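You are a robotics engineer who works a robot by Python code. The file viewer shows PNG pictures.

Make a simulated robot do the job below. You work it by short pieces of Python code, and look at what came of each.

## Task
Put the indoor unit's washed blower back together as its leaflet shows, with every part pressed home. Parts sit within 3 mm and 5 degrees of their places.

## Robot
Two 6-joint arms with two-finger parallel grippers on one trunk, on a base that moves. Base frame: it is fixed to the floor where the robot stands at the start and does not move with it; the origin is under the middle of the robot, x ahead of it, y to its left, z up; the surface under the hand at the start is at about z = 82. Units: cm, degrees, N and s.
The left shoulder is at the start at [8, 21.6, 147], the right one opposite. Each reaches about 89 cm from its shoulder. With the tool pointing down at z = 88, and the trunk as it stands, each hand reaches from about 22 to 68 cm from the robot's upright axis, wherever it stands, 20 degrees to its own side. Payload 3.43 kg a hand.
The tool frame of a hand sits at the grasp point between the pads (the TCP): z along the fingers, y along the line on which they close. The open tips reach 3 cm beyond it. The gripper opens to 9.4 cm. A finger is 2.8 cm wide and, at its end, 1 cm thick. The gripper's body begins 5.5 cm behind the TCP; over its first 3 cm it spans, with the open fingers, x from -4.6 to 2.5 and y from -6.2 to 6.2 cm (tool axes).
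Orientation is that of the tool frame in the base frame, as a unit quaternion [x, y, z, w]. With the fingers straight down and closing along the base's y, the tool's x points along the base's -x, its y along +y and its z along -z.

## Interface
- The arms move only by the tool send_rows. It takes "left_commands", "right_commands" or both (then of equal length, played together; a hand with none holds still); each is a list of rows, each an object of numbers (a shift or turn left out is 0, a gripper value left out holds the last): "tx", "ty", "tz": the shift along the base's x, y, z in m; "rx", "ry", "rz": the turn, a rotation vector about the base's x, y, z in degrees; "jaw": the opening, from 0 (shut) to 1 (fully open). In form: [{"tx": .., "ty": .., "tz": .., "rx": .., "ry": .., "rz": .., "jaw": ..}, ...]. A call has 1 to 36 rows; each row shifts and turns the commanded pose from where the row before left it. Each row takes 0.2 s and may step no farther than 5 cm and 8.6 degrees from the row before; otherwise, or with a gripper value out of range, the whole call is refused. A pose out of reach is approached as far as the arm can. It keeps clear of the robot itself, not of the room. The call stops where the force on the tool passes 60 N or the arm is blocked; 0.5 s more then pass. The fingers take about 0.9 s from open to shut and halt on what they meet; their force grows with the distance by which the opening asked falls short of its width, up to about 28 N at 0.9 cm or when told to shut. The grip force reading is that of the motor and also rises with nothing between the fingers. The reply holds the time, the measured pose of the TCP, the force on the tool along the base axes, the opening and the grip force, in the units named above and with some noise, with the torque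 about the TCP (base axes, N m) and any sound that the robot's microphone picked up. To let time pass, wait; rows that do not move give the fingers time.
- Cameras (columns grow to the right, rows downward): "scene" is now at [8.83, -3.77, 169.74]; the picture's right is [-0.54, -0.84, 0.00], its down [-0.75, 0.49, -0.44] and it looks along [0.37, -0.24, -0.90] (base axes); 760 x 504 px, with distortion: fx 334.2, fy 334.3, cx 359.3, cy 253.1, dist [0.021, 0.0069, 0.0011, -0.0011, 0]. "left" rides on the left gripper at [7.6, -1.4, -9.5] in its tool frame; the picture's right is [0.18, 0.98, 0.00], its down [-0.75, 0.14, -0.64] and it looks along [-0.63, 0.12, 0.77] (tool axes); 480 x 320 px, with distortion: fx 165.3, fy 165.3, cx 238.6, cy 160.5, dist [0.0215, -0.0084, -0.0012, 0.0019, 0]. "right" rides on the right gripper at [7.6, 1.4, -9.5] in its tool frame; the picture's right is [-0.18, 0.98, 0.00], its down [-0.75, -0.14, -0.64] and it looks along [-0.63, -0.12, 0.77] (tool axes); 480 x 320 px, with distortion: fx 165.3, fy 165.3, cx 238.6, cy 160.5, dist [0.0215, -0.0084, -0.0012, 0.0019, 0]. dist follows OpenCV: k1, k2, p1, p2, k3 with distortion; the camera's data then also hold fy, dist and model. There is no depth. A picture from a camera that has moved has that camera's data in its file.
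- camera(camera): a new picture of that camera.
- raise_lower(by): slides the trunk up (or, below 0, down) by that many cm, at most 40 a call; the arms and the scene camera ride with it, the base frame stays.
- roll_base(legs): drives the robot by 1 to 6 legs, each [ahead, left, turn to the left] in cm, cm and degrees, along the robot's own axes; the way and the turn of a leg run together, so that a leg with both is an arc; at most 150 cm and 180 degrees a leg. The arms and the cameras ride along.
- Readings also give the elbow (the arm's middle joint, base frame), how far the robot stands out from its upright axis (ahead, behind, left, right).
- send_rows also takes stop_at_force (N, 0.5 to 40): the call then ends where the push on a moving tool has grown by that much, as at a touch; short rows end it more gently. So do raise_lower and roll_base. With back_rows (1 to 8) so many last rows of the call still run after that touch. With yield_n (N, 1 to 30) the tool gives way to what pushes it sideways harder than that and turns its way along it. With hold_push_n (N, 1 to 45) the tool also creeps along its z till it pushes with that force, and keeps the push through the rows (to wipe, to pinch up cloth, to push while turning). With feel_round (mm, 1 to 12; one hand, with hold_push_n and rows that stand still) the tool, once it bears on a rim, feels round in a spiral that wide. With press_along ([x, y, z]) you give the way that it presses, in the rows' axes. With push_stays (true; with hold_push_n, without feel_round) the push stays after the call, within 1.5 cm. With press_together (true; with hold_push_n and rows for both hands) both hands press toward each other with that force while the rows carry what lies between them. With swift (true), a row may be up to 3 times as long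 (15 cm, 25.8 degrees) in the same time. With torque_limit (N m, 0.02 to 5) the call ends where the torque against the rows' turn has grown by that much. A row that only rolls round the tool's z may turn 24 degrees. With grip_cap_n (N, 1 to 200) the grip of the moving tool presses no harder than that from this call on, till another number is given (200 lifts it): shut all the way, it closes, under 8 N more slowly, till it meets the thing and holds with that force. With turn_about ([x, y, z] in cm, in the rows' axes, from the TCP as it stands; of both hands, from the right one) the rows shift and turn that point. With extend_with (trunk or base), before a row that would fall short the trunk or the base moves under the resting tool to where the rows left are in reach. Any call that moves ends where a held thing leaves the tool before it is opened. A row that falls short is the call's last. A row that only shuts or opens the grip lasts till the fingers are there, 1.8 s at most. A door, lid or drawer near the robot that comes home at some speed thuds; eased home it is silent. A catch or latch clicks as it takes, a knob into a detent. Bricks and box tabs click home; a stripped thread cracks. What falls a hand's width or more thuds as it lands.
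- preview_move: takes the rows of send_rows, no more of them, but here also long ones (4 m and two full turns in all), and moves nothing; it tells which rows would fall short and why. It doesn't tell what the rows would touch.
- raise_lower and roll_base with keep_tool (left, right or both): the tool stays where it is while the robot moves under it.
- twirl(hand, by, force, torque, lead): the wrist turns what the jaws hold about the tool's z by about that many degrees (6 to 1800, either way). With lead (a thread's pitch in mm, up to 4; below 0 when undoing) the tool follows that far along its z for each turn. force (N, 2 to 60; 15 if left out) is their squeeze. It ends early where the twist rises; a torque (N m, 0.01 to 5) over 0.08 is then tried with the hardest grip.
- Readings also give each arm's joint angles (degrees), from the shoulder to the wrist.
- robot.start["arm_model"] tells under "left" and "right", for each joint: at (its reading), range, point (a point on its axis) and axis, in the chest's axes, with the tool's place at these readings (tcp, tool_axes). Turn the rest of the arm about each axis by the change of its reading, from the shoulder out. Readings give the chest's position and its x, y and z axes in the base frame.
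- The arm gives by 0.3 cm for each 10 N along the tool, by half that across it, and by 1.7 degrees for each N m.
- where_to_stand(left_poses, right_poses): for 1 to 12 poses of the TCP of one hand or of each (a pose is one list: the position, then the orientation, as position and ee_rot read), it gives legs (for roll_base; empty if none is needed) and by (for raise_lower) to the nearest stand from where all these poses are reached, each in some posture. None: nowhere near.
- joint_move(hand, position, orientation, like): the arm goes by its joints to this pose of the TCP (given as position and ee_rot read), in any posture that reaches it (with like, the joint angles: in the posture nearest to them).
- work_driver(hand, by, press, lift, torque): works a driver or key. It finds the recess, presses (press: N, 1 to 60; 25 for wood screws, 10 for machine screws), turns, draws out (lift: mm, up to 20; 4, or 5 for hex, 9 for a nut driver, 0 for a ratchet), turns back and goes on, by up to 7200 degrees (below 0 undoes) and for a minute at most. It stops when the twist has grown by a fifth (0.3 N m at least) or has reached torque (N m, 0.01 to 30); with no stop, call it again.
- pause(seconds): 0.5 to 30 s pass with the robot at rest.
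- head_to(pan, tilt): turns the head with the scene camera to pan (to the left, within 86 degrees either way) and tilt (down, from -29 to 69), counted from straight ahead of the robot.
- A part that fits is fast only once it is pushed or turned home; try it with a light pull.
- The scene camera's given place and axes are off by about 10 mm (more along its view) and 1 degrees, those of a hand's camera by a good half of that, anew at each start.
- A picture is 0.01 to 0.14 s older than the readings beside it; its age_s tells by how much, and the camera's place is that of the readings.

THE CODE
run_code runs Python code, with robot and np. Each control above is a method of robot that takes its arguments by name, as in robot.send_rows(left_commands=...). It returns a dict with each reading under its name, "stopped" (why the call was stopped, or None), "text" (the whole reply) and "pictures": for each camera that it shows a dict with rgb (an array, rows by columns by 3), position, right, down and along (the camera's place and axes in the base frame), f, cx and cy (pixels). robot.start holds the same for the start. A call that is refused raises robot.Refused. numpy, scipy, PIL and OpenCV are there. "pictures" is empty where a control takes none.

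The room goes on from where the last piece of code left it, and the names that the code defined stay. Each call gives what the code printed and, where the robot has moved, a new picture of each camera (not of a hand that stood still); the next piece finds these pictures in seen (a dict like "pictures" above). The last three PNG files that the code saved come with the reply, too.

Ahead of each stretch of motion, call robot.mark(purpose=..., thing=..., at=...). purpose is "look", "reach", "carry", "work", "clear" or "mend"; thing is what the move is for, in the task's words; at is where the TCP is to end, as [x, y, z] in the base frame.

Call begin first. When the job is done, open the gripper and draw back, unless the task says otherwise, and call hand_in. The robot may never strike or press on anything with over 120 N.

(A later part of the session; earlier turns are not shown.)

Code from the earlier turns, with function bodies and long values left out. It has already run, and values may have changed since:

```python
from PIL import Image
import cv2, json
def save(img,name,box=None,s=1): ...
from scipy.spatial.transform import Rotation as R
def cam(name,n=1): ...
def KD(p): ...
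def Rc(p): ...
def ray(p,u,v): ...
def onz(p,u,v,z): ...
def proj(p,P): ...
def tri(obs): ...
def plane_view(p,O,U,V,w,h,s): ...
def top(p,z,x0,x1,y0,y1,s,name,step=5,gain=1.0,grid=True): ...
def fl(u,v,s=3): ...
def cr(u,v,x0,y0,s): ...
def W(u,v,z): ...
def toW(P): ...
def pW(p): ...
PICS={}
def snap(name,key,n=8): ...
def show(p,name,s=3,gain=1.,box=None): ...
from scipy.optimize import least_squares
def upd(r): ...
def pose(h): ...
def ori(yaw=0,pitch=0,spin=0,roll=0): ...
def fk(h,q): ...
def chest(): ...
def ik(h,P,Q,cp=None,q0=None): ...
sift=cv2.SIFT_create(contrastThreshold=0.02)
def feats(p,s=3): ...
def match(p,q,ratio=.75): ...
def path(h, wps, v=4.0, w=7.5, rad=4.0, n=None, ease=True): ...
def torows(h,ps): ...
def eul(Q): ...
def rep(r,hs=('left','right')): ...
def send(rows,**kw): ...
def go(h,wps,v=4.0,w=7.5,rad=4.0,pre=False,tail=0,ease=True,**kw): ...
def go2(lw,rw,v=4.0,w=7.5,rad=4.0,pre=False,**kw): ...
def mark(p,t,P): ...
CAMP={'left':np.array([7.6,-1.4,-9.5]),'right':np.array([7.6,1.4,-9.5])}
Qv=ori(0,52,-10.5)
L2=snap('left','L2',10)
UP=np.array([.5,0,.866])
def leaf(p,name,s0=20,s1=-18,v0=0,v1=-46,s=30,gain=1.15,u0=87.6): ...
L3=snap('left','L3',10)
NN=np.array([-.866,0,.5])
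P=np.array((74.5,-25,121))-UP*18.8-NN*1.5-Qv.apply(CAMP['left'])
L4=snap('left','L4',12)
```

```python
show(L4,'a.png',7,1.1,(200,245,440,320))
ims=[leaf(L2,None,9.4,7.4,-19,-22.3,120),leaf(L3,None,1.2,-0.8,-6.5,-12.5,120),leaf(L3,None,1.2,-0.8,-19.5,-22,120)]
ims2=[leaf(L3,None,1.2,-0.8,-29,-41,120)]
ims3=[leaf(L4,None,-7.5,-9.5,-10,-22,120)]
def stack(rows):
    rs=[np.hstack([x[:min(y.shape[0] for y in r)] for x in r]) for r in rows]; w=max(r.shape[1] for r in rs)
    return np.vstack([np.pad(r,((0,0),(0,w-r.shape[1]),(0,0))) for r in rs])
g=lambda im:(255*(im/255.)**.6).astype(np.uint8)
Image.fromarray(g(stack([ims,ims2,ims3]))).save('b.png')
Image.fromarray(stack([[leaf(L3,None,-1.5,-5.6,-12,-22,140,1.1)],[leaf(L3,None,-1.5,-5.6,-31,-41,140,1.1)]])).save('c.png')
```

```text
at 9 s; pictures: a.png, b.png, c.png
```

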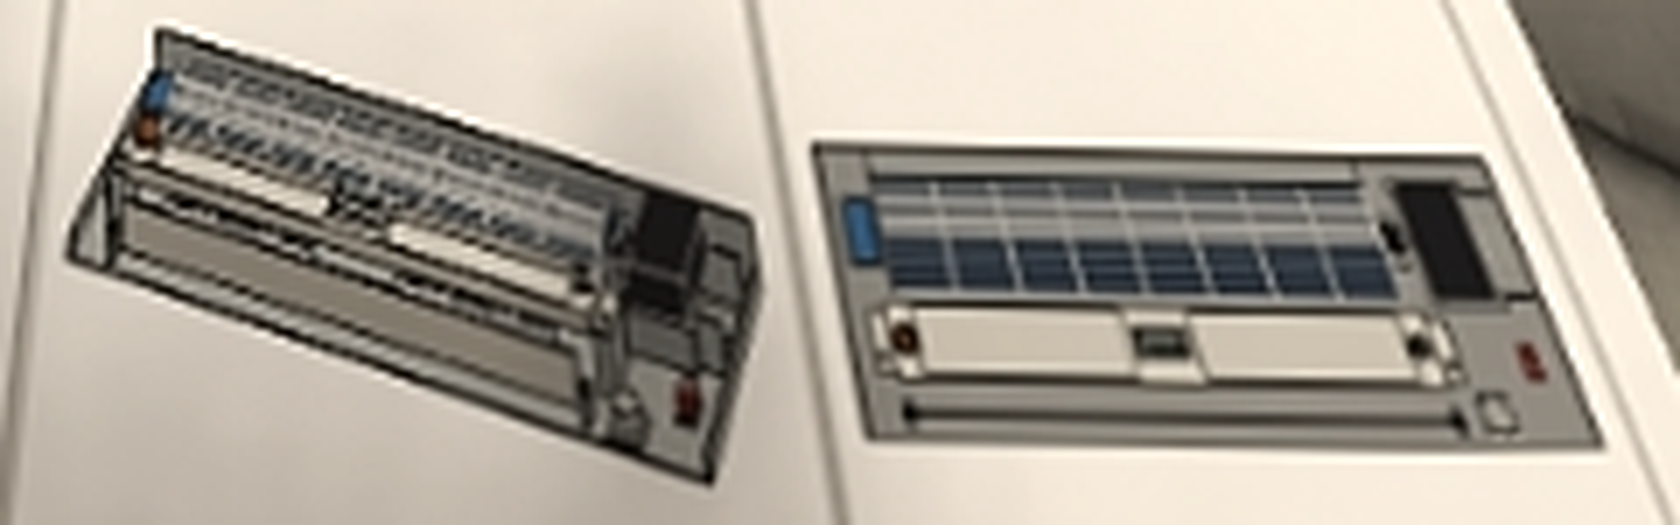

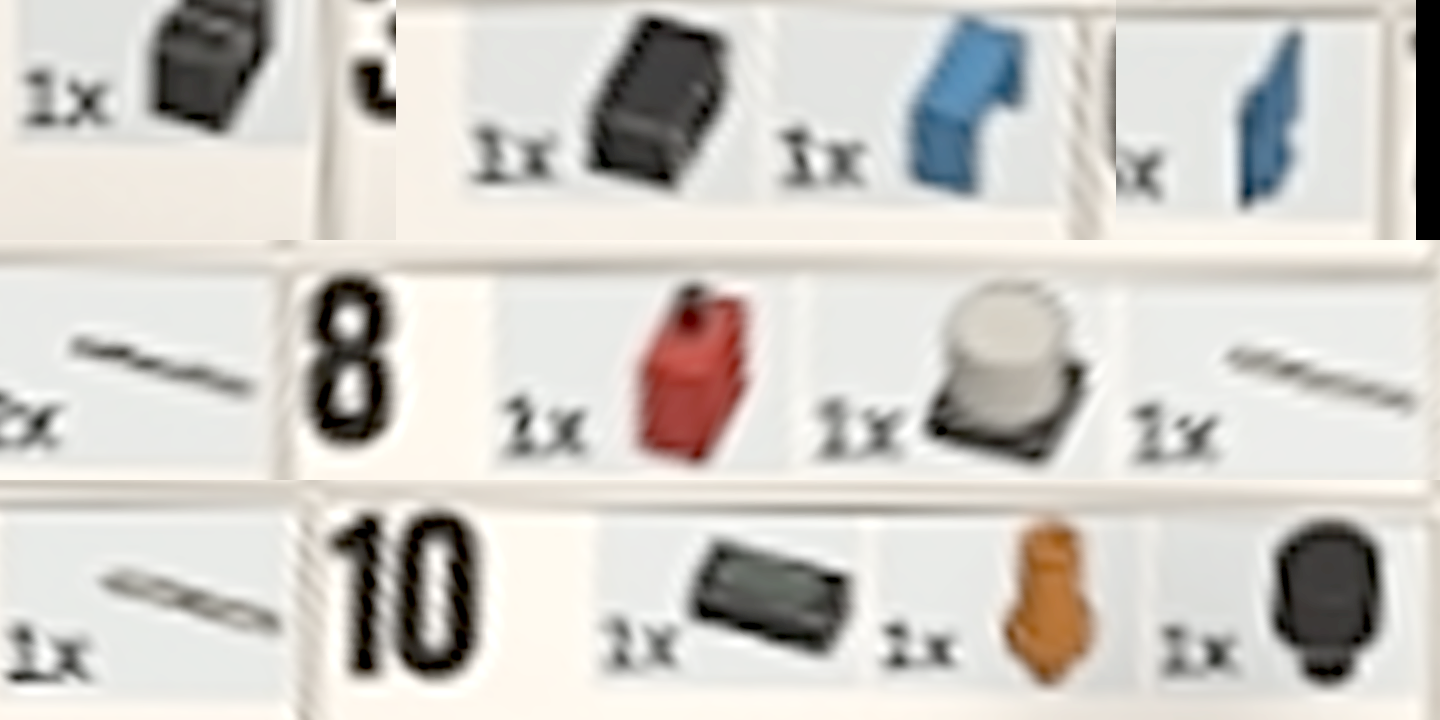

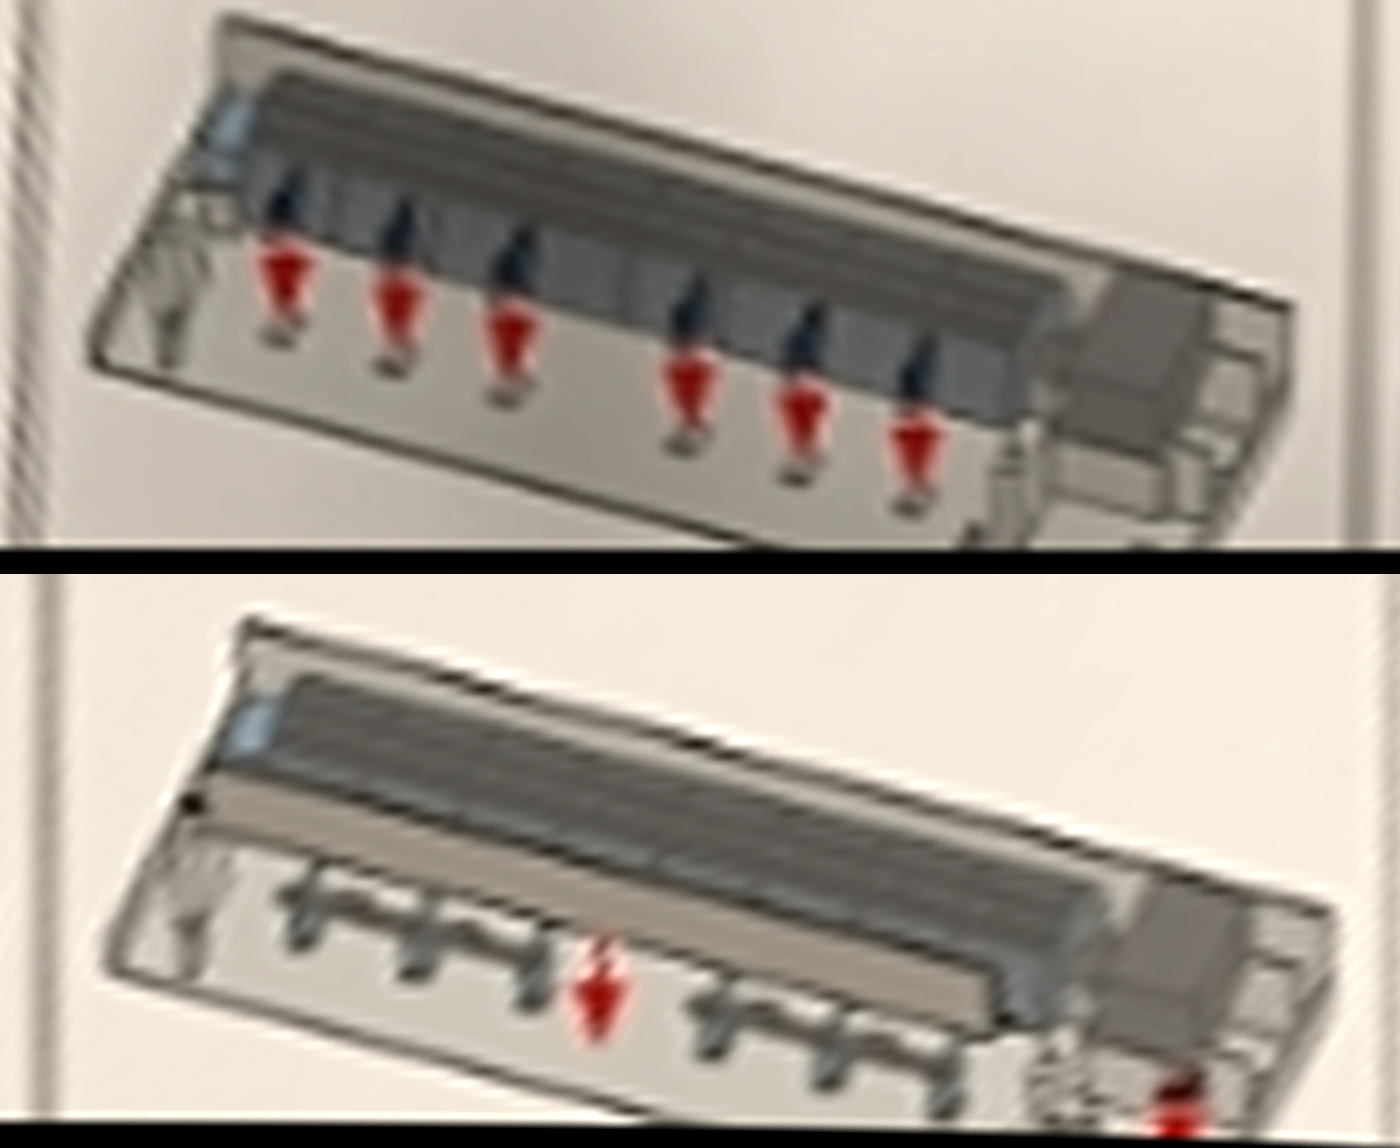

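```python
S2=snap('scene','S2',10)
def gmask(p):
    m=np.full(p['rgb'].shape[:2],255,np.uint8)
    if p['cam']=='left':
        poly=[(15,320),(90,237),(68,208),(88,175),(108,158),(150,113),(172,97),(191,98),(191,135),(176,173),(302,187),(289,150),(303,121),(318,122),(348,155),(377,190),(398,212),(425,260),(466,320)]
        cv2.fillPoly(m,[np.array(poly,np.int32)],0)
    if p['cam']=='right':
        poly=[(62,320),(100,268),(93,257),(107,215),(126,195),(152,152),(175,126),(188,128),(198,152),(186,198),(315,183),(295,140),(296,105),(315,104),(345,128),(380,165),(405,185),(411,235),(402,247),(440,285),(462,320)]
        cv2.fillPoly(m,[np.array(poly,np.int32)],0)
    return m
def rays(p,uv):
    K,D=KD(p); x=cv2.undistortPoints(np.array(uv,float).reshape(-1,1,2),K,D).reshape(-1,2)
    d=np.c_[x,np.ones(len(x))]@Rc(p).T
    return d/np.linalg.norm(d,axis=1)[:,None]
def rectp(p,O,U,V,w,h,s):
    im=cv2.cvtColor(plane_view(p,O,U,V,w,h,s),cv2.COLOR_RGB2GRAY)
    q=dict(p); q['rgb']=gmask(p); m=plane_view(q,O,U,V,w,h,s)
    return im,(cv2.erode(m,np.ones((9,9)))>250).astype(np.uint8)*255
def planematch(A,B,O,U,V,w,h,s,maxd=3.,win=25):
    O,U,V=[np.array(x,float) for x in(O,U,V)]
    a,ma=rectp(A,O,U,V,w,h,s); b,mb=rectp(B,O,U,V,w,h,s)
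    ka,da=sift.detectAndCompute(a,ma); kb,db=sift.detectAndCompute(b,mb)
    if da is None or db is None or len(kb)<5 or len(ka)<5: return None
    pa=np.array([k.pt for k in ka]);pb=np.array([k.pt for k in kb])
    mk=(np.linalg.norm(pa[:,None]-pb[None],axis=2)<maxd*s).astype(np.uint8)
    ms=[m[0] for m in cv2.BFMatcher().knnMatch(da,db,k=2,mask=mk) if len(m)==2 and m[0].distance<.75*m[1].distance]
    if len(ms)<12: return None
    H,inl=cv2.findHomography(pa[[m.queryIdx for m in ms]],pb[[m.trainIdx for m in ms]],cv2.RANSAC,.15*s)
    if H is None or inl.sum()<10: return None
    bw=cv2.warpPerspective(b,H,a.shape[::-1],flags=cv2.INTER_CUBIC|cv2.WARP_INVERSE_MAP); mw=cv2.warpPerspective(mb,H,a.shape[::-1],flags=cv2.WARP_INVERSE_MAP)
    hull=np.zeros_like(ma); cv2.fillConvexPoly(hull,cv2.convexHull(pa[[m.queryIdx for m,i in zip(ms,inl) if i]].astype(np.int32)),255)
    m=cv2.erode(ma&mw,np.ones((win,win)))&cv2.dilate(hull,np.ones((15,15)))
    def nz(x):
        x=x.astype(np.float32); x=cv2.GaussianBlur(x,(0,0),1.5); mu=cv2.GaussianBlur(x,(0,0),10); sd=np.sqrt(cv2.GaussianBlur((x-mu)**2,(0,0),10))+4
        return np.clip(128+45*(x-mu)/sd,0,255).astype(np.uint8)
    c=cv2.goodFeaturesToTrack(a,120,.08,1.3*s,mask=m,blockSize=9)
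    if c is None: return None
    na,nb=nz(a),nz(bw)
    d,st,er=cv2.calcOpticalFlowPyrLK(na,nb,c,None,winSize=(win,win),maxLevel=0)
    ok=(st[:,0]==1)&(er[:,0]<10)&(np.linalg.norm((d-c)[:,0],axis=1)<.15*s)
    if ok.sum()<5: return None
    c=c[ok,0]; d=cv2.perspectiveTransform(d[ok],H)[:,0]
    f=lambda x:O+x[:,:1]/s*U+x[:,1:]/s*V
    return proj(A,f(c)),proj(B,f(d))
LP=(np.array([87.6,42,104])+UP*13,[0,-1,0],-UP,132,30,12)
M=[]
ks=['L0','L1','L2','L3','L4','S0','S1','S2','R0','R1']
for i,a in enumerate(ks):
    for b in ks[i+1:]:
        if (a,b)==('S1','S2'): continue
        m=planematch(PICS[a],PICS[b],*LP)
        if m: M.append((a,b,*m)); print(a,b,len(m[0]),end='; ')
```

```text
L0 L1 18; L0 L3 9; L0 L4 18; L0 S0 28; L0 S1 16; L0 S2 26; L1 L4 16; L1 S0 39; L1 S1 50; L1 S2 53; L1 R1 5; L2 L3 8; L2 S0 6; L2 S2 7; L3 L4 13; L3 S0 23; L3 S1 16; L3 S2 25; L4 S0 16; L4 S1 6; L4 S2 14; S0 S1 78; S0 S2 91; S1 R0 8; S2 R0 11;
at 9 s; pictures: none, as the robot has not moved
```

```python
CAL={'left':np.zeros(6),'right':np.zeros(6),'scene':np.zeros(6)}
PN={}
def orth(M_):
    u,_,vt=np.linalg.svd(M_); return u@vt
def C(k,cal=None,pn=None):
    p=PICS[k] if isinstance(k,str) else k
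    c=(cal or CAL)[p['cam']]; q=dict(p); Rm=orth(Rc(p)); pos=np.array(p['position'],float)
    n=(pn if pn is not None else PN).get(k) if isinstance(k,str) else None
    if n is not None:
        Rn=R.from_rotvec(np.radians(n[3:])).as_matrix(); pos=pos+n[:3]; Rm=Rn@Rm
    q['position']=pos+Rm@c[:3]; Rm=Rm@R.from_rotvec(np.radians(c[3:])).as_matrix()
    q['right'],q['down'],q['along']=Rm.T
    return q
PL=[np.array([87.6,0.577,0.])]
PTS={}   # name -> list of (key,u,v)
def ba(verbose=True,sp=.04,sr=.12):
    keys=sorted({k for m in M for k in m[:2]}|{o[0] for v in PTS.values() for o in v})
    cams=['left','right','scene']; names=list(PTS)
    X0=[tri([(C(k),u,v) for k,u,v in PTS[n]])[0] for n in names]
    x0=np.r_[np.concatenate([CAL[c] for c in cams]),np.zeros(6*len(keys)),PL[0],np.ravel(X0)]
    def un(x):
        cal={c:x[6*i:6*i+6] for i,c in enumerate(cams)}; pn={k:x[18+6*i:24+6*i] for i,k in enumerate(keys)}
        o=18+6*len(keys); return cal,pn,x[o:o+3],x[o+3:].reshape(-1,3)
    Mn=[]
    for a,b,ua,ub in M:
        K,D=KD(PICS[a]); x=cv2.undistortPoints(ua.reshape(-1,1,2),K,D).reshape(-1,2); Mn.append((a,b,np.c_[x,np.ones(len(x))],ub))
    byk={k:[(i,u,v) for i,n in enumerate(names) for kk,u,v in PTS[n] if kk==k] for k in keys}
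    def f(x,parts=False):
        cal,pn,pl,X=un(x); cs={k:C(k,cal,pn) for k in keys}; out=[]; info={}
        n=np.array([1,-pl[2],-pl[1]]); d0=pl[0]-pl[1]*104+pl[2]*23
        for a,b,xa,ub in Mn:
            d=xa@Rc(cs[a]).T; o=cs[a]['position']; P=o+d*((d0-n@o)/(d@n))[:,None]
            e=(proj(cs[b],P)-ub); info[a+b]=e; out.append(e.ravel()/.3*min(1,(15/len(e))**.5))
        for k in keys:
            if byk[k]:
                A=np.array(byk[k]); e=proj(cs[k],X[A[:,0].astype(int)])-A[:,1:]; out.append(e.ravel()/.4); info[k]=(A[:,0],e)
        for c in cams: out.append(cal[c]/np.array([.35]*3+[.45]*3)/(1.8 if c=='scene' else 1))
        for k in keys: out.append(pn[k]/np.array([sp]*3+[sr]*3))
        return info if parts else np.concatenate(out)
    s=least_squares(f,x0,loss='soft_l1',f_scale=2.,max_nfev=30)
    cal,pn,pl,X=un(s.x); CAL.update(cal); PN.update(pn); PL[0]=pl
    sd=np.sqrt(np.diag(np.linalg.inv(s.jac.T@s.jac)))
    for i,c in enumerate(cams): print(c,np.round(cal[c],2),'+-',np.round(sd[6*i:6*i+6],2))
    print('plane',pl.round(3),'cost',s.cost,len(s.fun))
    info=f(s.x,True)
    if verbose:
        print({k:round(float(np.sqrt((e**2).mean())),2) for k,e in info.items() if not isinstance(e,tuple)})
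        for k in keys: print(k,np.round(pn[k],2),[(names[int(i)],np.round(x,1).tolist()) for i,x in zip(*info[k]) if np.abs(x).max()>.9] if k in info else '')
    for n,x in zip(names,X): XP[n]=x
    return s
XP={}
s=ba()
```

```text
left [-0.04  0.78  0.5  -0.01  0.09 -0.49] +- [0.17 0.08 0.1  0.18 0.11 0.11]
right [-0.18  0.1   0.13 -0.12 -0.16  0.2 ] +- [0.25 0.28 0.29 0.25 0.24 0.23]
scene [-0.34 -0.2   1.97 -0.51 -0.23  0.28] +- [0.23 0.25 0.17 0.17 0.13 0.13]
plane [8.9079e+01 5.7600e-01 1.0000e-03] cost 211.74630505842663 1278
{'L0L1': 0.18, 'L0L3': 0.17, 'L0L4': 0.16, 'L0S0': 0.1, 'L0S1': 0.17, 'L0S2': 0.17, 'L1L4': 0.27, 'L1S0': 0.14, 'L1S1': 0.15, 'L1S2': 0.18, 'L1R1': 0.15, 'L2L3': 0.31, 'L2S0': 0.26, 'L2S2': 0.28, 'L3L4': 0.51, 'L3S0': 0.36, 'L3S1': 0.28, 'L3S2': 0.23, 'L4S0': 0.39, 'L4S1': 0.65, 'L4S2': 0.31, 'S0S1': 0.13, 'S0S2': 0.12, 'S1R0': 0.06, 'S2R0': 0.06}
L0 [-0.01  0.01  0.01  0.16 -0.3   0.05] 
L1 [ 0.01 -0.02 -0.02  0.09 -0.3  -0.13] 
L2 [-0.02  0.01 -0.01 -0.09  0.07  0.04] 
L3 [ 0.02  0.08 -0.01 -0.13  0.22 -0.27] 
L4 [ 0.   -0.1   0.04  0.06  0.36  0.11] 
R0 [-0.    0.   -0.    0.    0.03  0.05] 
R1 [ 0.   -0.    0.   -0.01 -0.03 -0.07] 
S0 [-0.01 -0.01  0.    0.03  0.04 -0.02] 
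S1 [-0.    0.    0.   -0.   -0.02  0.01] 
S2 [ 0.01  0.01 -0.01 -0.01 -0.01  0.01]
at 9 s; pictures: none, as the robot has not moved
```

```python
for c in CAL: CAL[c]=np.r_[CAL[c][:6],np.zeros(4)]
def C(k,cal=None,pn=None):
    p=PICS[k] if isinstance(k,str) else k
    c=(cal or CAL)[p['cam']]; q=dict(p); Rm=orth(Rc(p)); pos=np.array(p['position'],float)
    n=(pn if pn is not None else PN).get(k) if isinstance(k,str) else None
    if n is not None:
        Rn=R.from_rotvec(np.radians(n[3:])).as_matrix(); pos=pos+n[:3]; Rm=Rn@Rm
    q['position']=pos+Rm@c[:3]; Rm=Rm@R.from_rotvec(np.radians(c[3:6])).as_matrix()
    q['right'],q['down'],q['along']=Rm.T
    q['f']=p['f']*(1+c[6]/100);q['fy']=p['fy']*(1+c[6]/100);q['cx']=p['cx']+c[7];q['cy']=p['cy']+c[8]
    q['dist']=np.array(p['dist'])+[c[9]/100,0,0,0,0]
    return q
def ba(verbose=True,sp=.04,sr=.07,si=(1.,1.5,1.5,.5),nfev=20):
    keys=sorted({k for m in M for k in m[:2]}|{o[0] for v in PTS.values() for o in v})
    cams=['left','right','scene']; names=list(PTS)
    X0=[tri([(C(k),u,v) for k,u,v in PTS[n]])[0] for n in names]
    x0=np.r_[np.concatenate([CAL[c] for c in cams]),np.concatenate([PN.get(k,np.zeros(6)) for k in keys]),PL[0],np.ravel(X0)]
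    def un(x):
        cal={c:x[10*i:10*i+10] for i,c in enumerate(cams)}; pn={k:x[30+6*i:36+6*i] for i,k in enumerate(keys)}
        o=30+6*len(keys); return cal,pn,x[o:o+3],x[o+3:].reshape(-1,3)
    byk={k:np.array([(i,u,v) for i,n in enumerate(names) for kk,u,v in PTS[n] if kk==k]) for k in keys}
    cache={}
    def Cc(k,cal,pn):
        key=(k,cal[PICS[k]['cam']].tobytes(),pn[k].tobytes())
        if key not in cache: cache[key]=C(k,cal,pn)
        return cache[key]
    def f(x,parts=False):
        cal,pn,pl,X=un(x); cs={k:Cc(k,cal,pn) for k in keys}; out=[]; info={}
        n=np.array([1,-pl[2],-pl[1]]); d0=pl[0]-pl[1]*104+pl[2]*23
        for a,b,ua,ub in M:
            d=rays(cs[a],ua); o=cs[a]['position']; P=o+d*((d0-n@o)/(d@n))[:,None]
            e=(proj(cs[b],P)-ub); info[a+b]=e; out.append(e.ravel()/.3*min(1,(15/len(e))**.5))
        for k in keys:
            if len(byk[k]):
                A=byk[k]; e=proj(cs[k],X[A[:,0].astype(int)])-A[:,1:]; out.append(e.ravel()/.4); info[k]=(A[:,0],e)
        for c in cams: out.append(cal[c]/np.r_[np.array([.35]*3+[.45]*3)*(1.8 if c=='scene' else 1),si])
        for k in keys: out.append(pn[k]/np.array([sp]*3+[sr]*3))
        return info if parts else np.concatenate(out)
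    s=least_squares(f,x0,loss='soft_l1',f_scale=2.,max_nfev=nfev,x_scale='jac')
    cal,pn,pl,X=un(s.x); CAL.update(cal); PN.update(pn); PL[0]=pl
    sd=np.sqrt(np.diag(np.linalg.inv(s.jac.T@s.jac)))
    for i,c in enumerate(cams): print(c,np.round(cal[c],2),'+-',np.round(sd[10*i:10*i+10],2))
    print('plane',pl.round(3),'cost',s.cost,len(s.fun))
    info=f(s.x,True)
    if verbose:
        print({k:round(float(np.sqrt((e**2).mean())),2) for k,e in info.items() if not isinstance(e,tuple)})
        for k in keys: print(k,np.round(pn[k],2),[(names[int(i)],np.round(x,1).tolist()) for i,x in zip(*info[k]) if np.abs(x).max()>.9] if k in info else '')
    for n,x in zip(names,X): XP[n]=x
    return s
np.set_printoptions(suppress=True,linewidth=200)
s=ba()
```

```text
left [-0.    0.53 -0.33 -0.36  0.24 -0.48  2.12  0.12  0.68  0.12] +- [0.18 0.09 0.12 0.16 0.09 0.08 0.29 0.26 0.27 0.06]
right [-0.06  0.01  0.08 -0.03 -0.09  0.07  0.23  0.21  0.05 -0.1 ] +- [0.3  0.31 0.31 0.3  0.31 0.24 0.86 1.31 1.2  0.18]
scene [ 0.21 -0.25  1.65 -0.64 -0.14  0.2   0.8   2.53 -0.23 -0.52] +- [0.27 0.28 0.45 0.17 0.14 0.1  0.49 0.83 0.8  0.25]
plane [88.696  0.572 -0.003] cost 184.08002430207046 1290
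{'L0L1': 0.19, 'L0L3': 0.18, 'L0L4': 0.13, 'L0S0': 0.1, 'L0S1': 0.11, 'L0S2': 0.14, 'L1L4': 0.25, 'L1S0': 0.14, 'L1S1': 0.16, 'L1S2': 0.17, 'L1R1': 0.16, 'L2L3': 0.31, 'L2S0': 0.27, 'L2S2': 0.29, 'L3L4': 0.49, 'L3S0': 0.33, 'L3S1': 0.27, 'L3S2': 0.22, 'L4S0': 0.39, 'L4S1': 0.61, 'L4S2': 0.28, 'S0S1': 0.12, 'S0S2': 0.11, 'S1R0': 0.05, 'S2R0': 0.06}
L0 [ 0.02  0.   -0.01  0.01 -0.01  0.05] 
L1 [-0.01 -0.02  0.02  0.05 -0.04 -0.01] 
L2 [-0.02  0.01  0.   -0.03  0.01  0.03] 
L3 [ 0.02  0.06 -0.01 -0.07  0.06 -0.2 ] 
L4 [ 0.   -0.03  0.01  0.09 -0.01  0.03] 
R0 [-0.01  0.   -0.   -0.    0.02  0.04] 
R1 [ 0.01 -0.01  0.   -0.   -0.02 -0.04] 
S0 [-0.   -0.01 -0.02 -0.03  0.04 -0.03] 
S1 [-0.01  0.    0.01  0.02 -0.02  0.02] 
S2 [ 0.01  0.    0.    0.02 -0.01  0.02]
at 9 s; pictures: none, as the robot has not moved
```

```python
def trange(h,P,Q,cv=None,cu=0.,hs=np.arange(105,151,2.5)):
    c=chest()[0]; ok=[]
    for z in hs:
        q,e,el=ik(h,P,Q,[cu,c[1] if cv is None else cv,z])
        if e<.05 and abs(q[5])<113.5 and q[3]>20 and q[3]<145: ok.append(z)
    return (min(ok),max(ok)) if ok else None
for d in [25,30,35,40,45,50,55,60,63,66]:
    print(d,[trange('left',(8+d,-0.8,z),ori()) for z in (86,100)],[trange('left',(8+d,-0.8,z),ori(0,15)) for z in (86,100)])
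def zoom(k,box,s,name=None,gain=1.,gam=1.,lines=None,pts=None,tick=10):
    # box=(u0,v0,u1,v1) in raw pixel coordinates; hand pictures are shown turned upright, ticks give raw coordinates
    p=C(k); u0,v0,u1,v1=[int(round(x)) for x in box]; flip=p['cam']!='scene'
    a,b=np.meshgrid(np.arange(int((u1-u0)*s))/s,np.arange(int((v1-v0)*s))/s)
    a,b=((u1-a,v1-b) if flip else (u0+a,v0+b))
    im=cv2.remap(p['rgb'],a.astype(np.float32),b.astype(np.float32),cv2.INTER_CUBIC)
    im=np.clip(255*(np.clip(im*float(gain)/255,0,1))**gam,0,255).astype(np.uint8).copy()
    T=(lambda u,v:((u1-u)*s,(v1-v)*s)) if flip else (lambda u,v:((u-u0)*s,(v-v0)*s))
    I=lambda x:tuple(int(round(np.clip(y,-2000,4000)*16)) for y in x)
    for u in range(-(-u0//tick)*tick,u1+1,tick):
        x=int(round(T(u,0)[0])); cv2.line(im,(x,0),(x,8),(255,255,0),1); cv2.putText(im,str(u),(x-12,20),0,.4,(255,255,0),1)
    for v in range(-(-v0//tick)*tick,v1+1,tick):
        y=int(round(T(0,v)[1])); cv2.line(im,(0,y),(8,y),(255,255,0),1); cv2.putText(im,str(v),(10,y+4),0,.4,(255,255,0),1)
    for L in (lines or []):
        L=np.array(L,float); D=np.vstack([np.linspace(L[i],L[i+1],4) for i in range(len(L)-1)]); uv=proj(p,D)
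        for i in range(len(uv)-1):
            if uv[i].min()>-1e3 and uv[i+1].min()>-1e3: cv2.line(im,I(T(*uv[i])),I(T(*uv[i+1])),(0,255,0),1,cv2.LINE_AA,4)
    for P in (pts if pts is not None else []):
        cv2.circle(im,I(T(*proj(p,P)[0])),32,(255,0,255),-1,cv2.LINE_AA,4)
    ZM[name]=(k,u0,v0,u1,v1,s,flip)
    if name and name.endswith('.png'): Image.fromarray(im).save(name)
    return im
ZM={}
def zp(name,x,y):
    k,u0,v0,u1,v1,s,flip=ZM[name]
    return (k,u1-x/s,v1-y/s) if flip else (k,u0+x/s,v0+y/s)
def T3(*obs):
    X,e=tri([(C(k),u,v) for k,u,v in obs]); return np.round(X,2),e
def Z(o,z): return np.round(onz(C(o[0]),o[1],o[2],z),2)
zoom('L1',(20,0,320,150),5,'a.png',1.2,.7)
zoom('S2',(340,200,570,380),6,'b.png',1.3,.8)
zoom('L0',(0,0,400,150),4,'c.png',1.2,.7)
```

```text
25 [(np.float64(135.0), np.float64(150.0)), (np.float64(147.5), np.float64(150.0))] [(np.float64(127.5), np.float64(150.0)), (np.float64(140.0), np.float64(150.0))]
30 [(np.float64(135.0), np.float64(150.0)), (np.float64(150.0), np.float64(150.0))] [(np.float64(127.5), np.float64(150.0)), (np.float64(140.0), np.float64(150.0))]
35 [(np.float64(135.0), np.float64(150.0)), (np.float64(147.5), np.float64(150.0))] [(np.float64(127.5), np.float64(150.0)), (np.float64(140.0), np.float64(150.0))]
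40 [(np.float64(132.5), np.float64(150.0)), (np.float64(147.5), np.float64(150.0))] [(np.float64(125.0), np.float64(150.0)), (np.float64(140.0), np.float64(150.0))]
45 [(np.float64(132.5), np.float64(150.0)), (np.float64(145.0), np.float64(150.0))] [(np.float64(125.0), np.float64(150.0)), (np.float64(137.5), np.float64(150.0))]
50 [(np.float64(130.0), np.float64(150.0)), (np.float64(142.5), np.float64(150.0))] [(np.float64(122.5), np.float64(150.0)), (np.float64(135.0), np.float64(150.0))]
55 [(np.float64(125.0), np.float64(145.0)), (np.float64(140.0), np.float64(150.0))] [(np.float64(120.0), np.float64(150.0)), (np.float64(132.5), np.float64(150.0))]
60 [(np.float64(120.0), np.float64(137.5)), (np.float64(135.0), np.float64(150.0))] [(np.float64(115.0), np.float64(145.0)), (np.float64(127.5), np.float64(150.0))]
63 [(np.float64(115.0), np.float64(132.5)), (np.float64(130.0), np.float64(145.0))] [(np.float64(110.0), np.float64(140.0)), (np.float64(125.0), np.float64(150.0))]
66 [(np.float64(107.5), np.float64(122.5)), (np.float64(122.5), np.float64(137.5))] [(np.float64(105.0), np.float64(135.0)), (np.float64(117.5), np.float64(150.0))]
at 9 s; pictures: a.png, b.png, c.png
```

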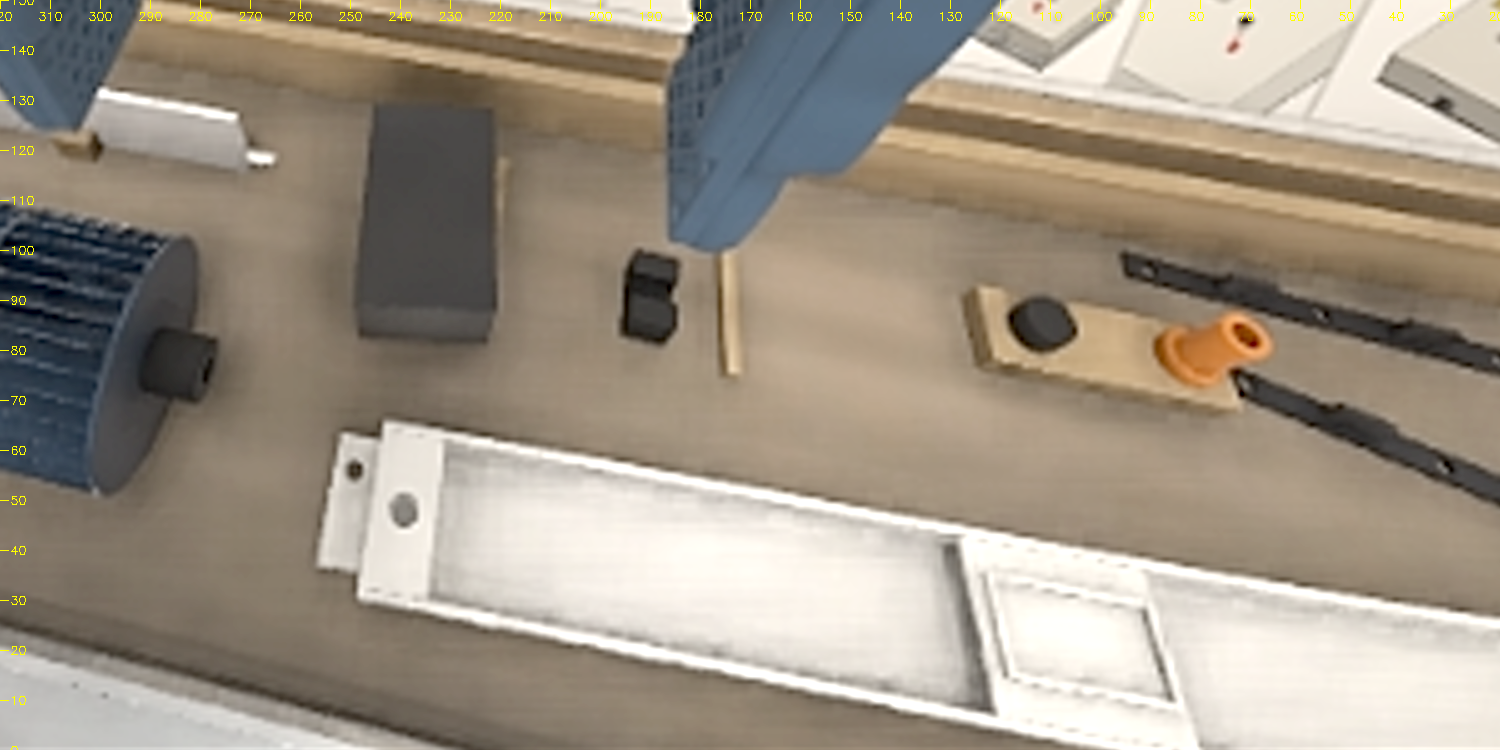

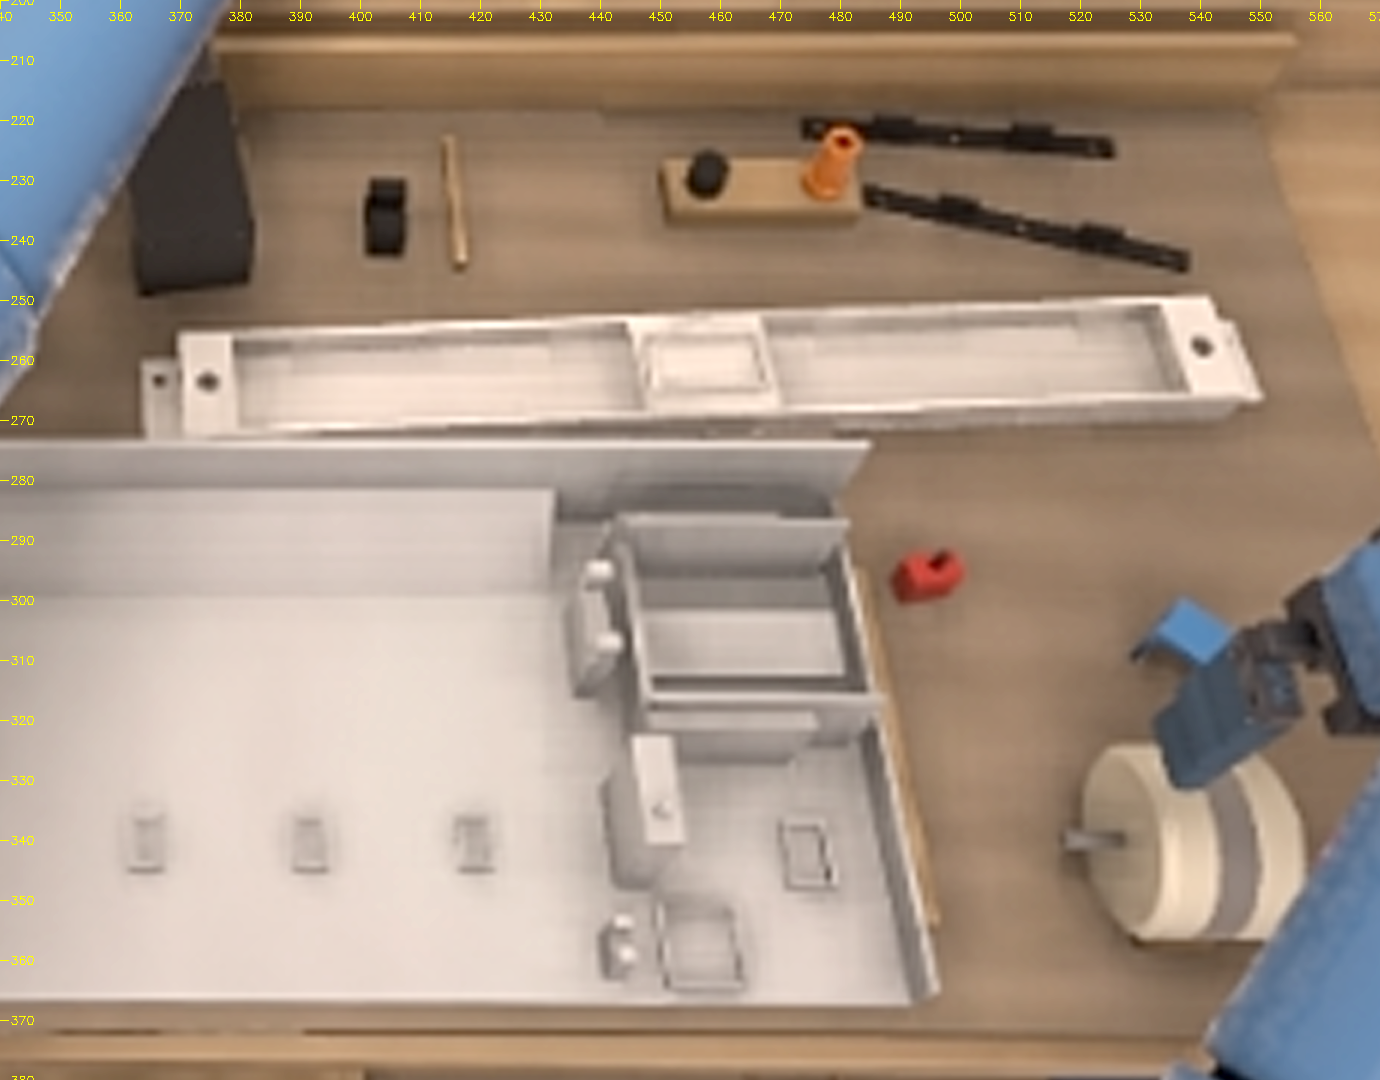

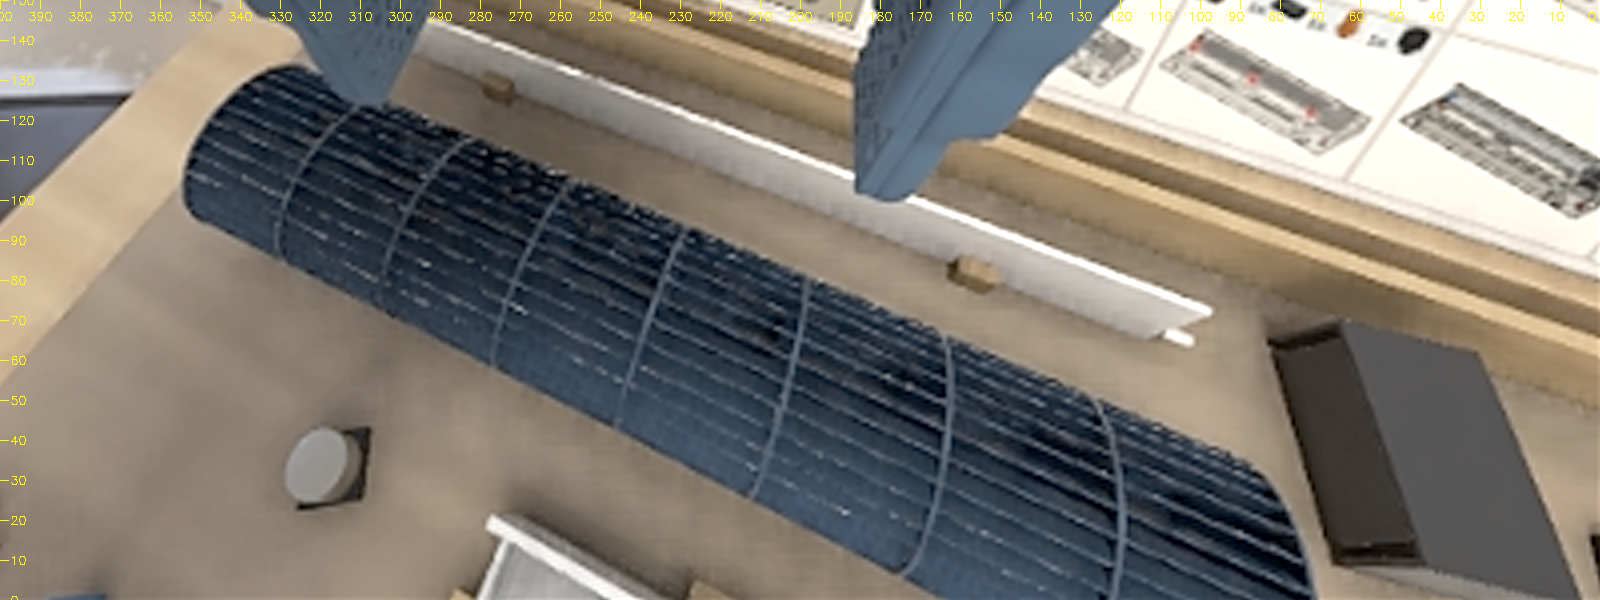

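```python
def add(n,*obs): PTS.setdefault(n,[]).extend(obs)
for n,a,b in [('panL',(404,509),(208,382)),('pantabL',(354,469),(159,381)),('panc',(384,422),(179,333)),('orange',(1246,333),(843,142)),('lk1m',(1323,315),(954,138)),('lk2m',(1445,465),(1020,228))]:
    add(n,zp('a.png',*a),zp('b.png',*b)); print(n,T3(*PTS[n]))
add('panR',zp('b.png',1202,346)); add('pegR',zp('b.png',661,808)); add('sock6',zp('b.png',474,844)); add('sock5',zp('b.png',310,844)); add('sock4',zp('b.png',147,844))
add('socksw',zp('b.png',808,855)); add('sockst',zp('b.png',701,947)); add('backR',zp('b.png',871,443)); add('frontR',zp('b.png',936,992))
add('fork1',zp('b.png',600,569)); add('fork2',zp('b.png',610,641)); add('wallF',zp('b.png',886,699)); add('wallB',zp('b.png',849,521))
zoom('R0',(20,0,380,190),4,'a.png',1.5,.9)
zoom('R1',(220,0,480,190),5,'b.png',1.7,.9)
zoom('S0',(190,130,540,360),4.4,'c.png',1.3,.8)
```

```text
panL (array([ 59.08, -26.24,  85.16]), [[-0.1, -0.1], [-0.1, -0.0]])
pantabL (array([ 60.24, -23.93,  83.25]), [[-0.1, -0.1], [-0.1, -0.0]])
panc (array([ 61.73, -24.9 ,  85.29]), [[-0.1, -0.1], [-0.1, -0.0]])
orange (array([ 70.92, -57.98,  87.92]), [[0.1, -0.1], [0.0, -0.1]])
lk1m (array([ 74.62, -65.9 ,  83.15]), [[0.1, -0.1], [0.0, -0.1]])
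lk2m (array([ 68.99, -68.06,  83.09]), [[0.2, -0.2], [0.1, -0.2]])
at 9 s; pictures: a.png, b.png, c.png
```

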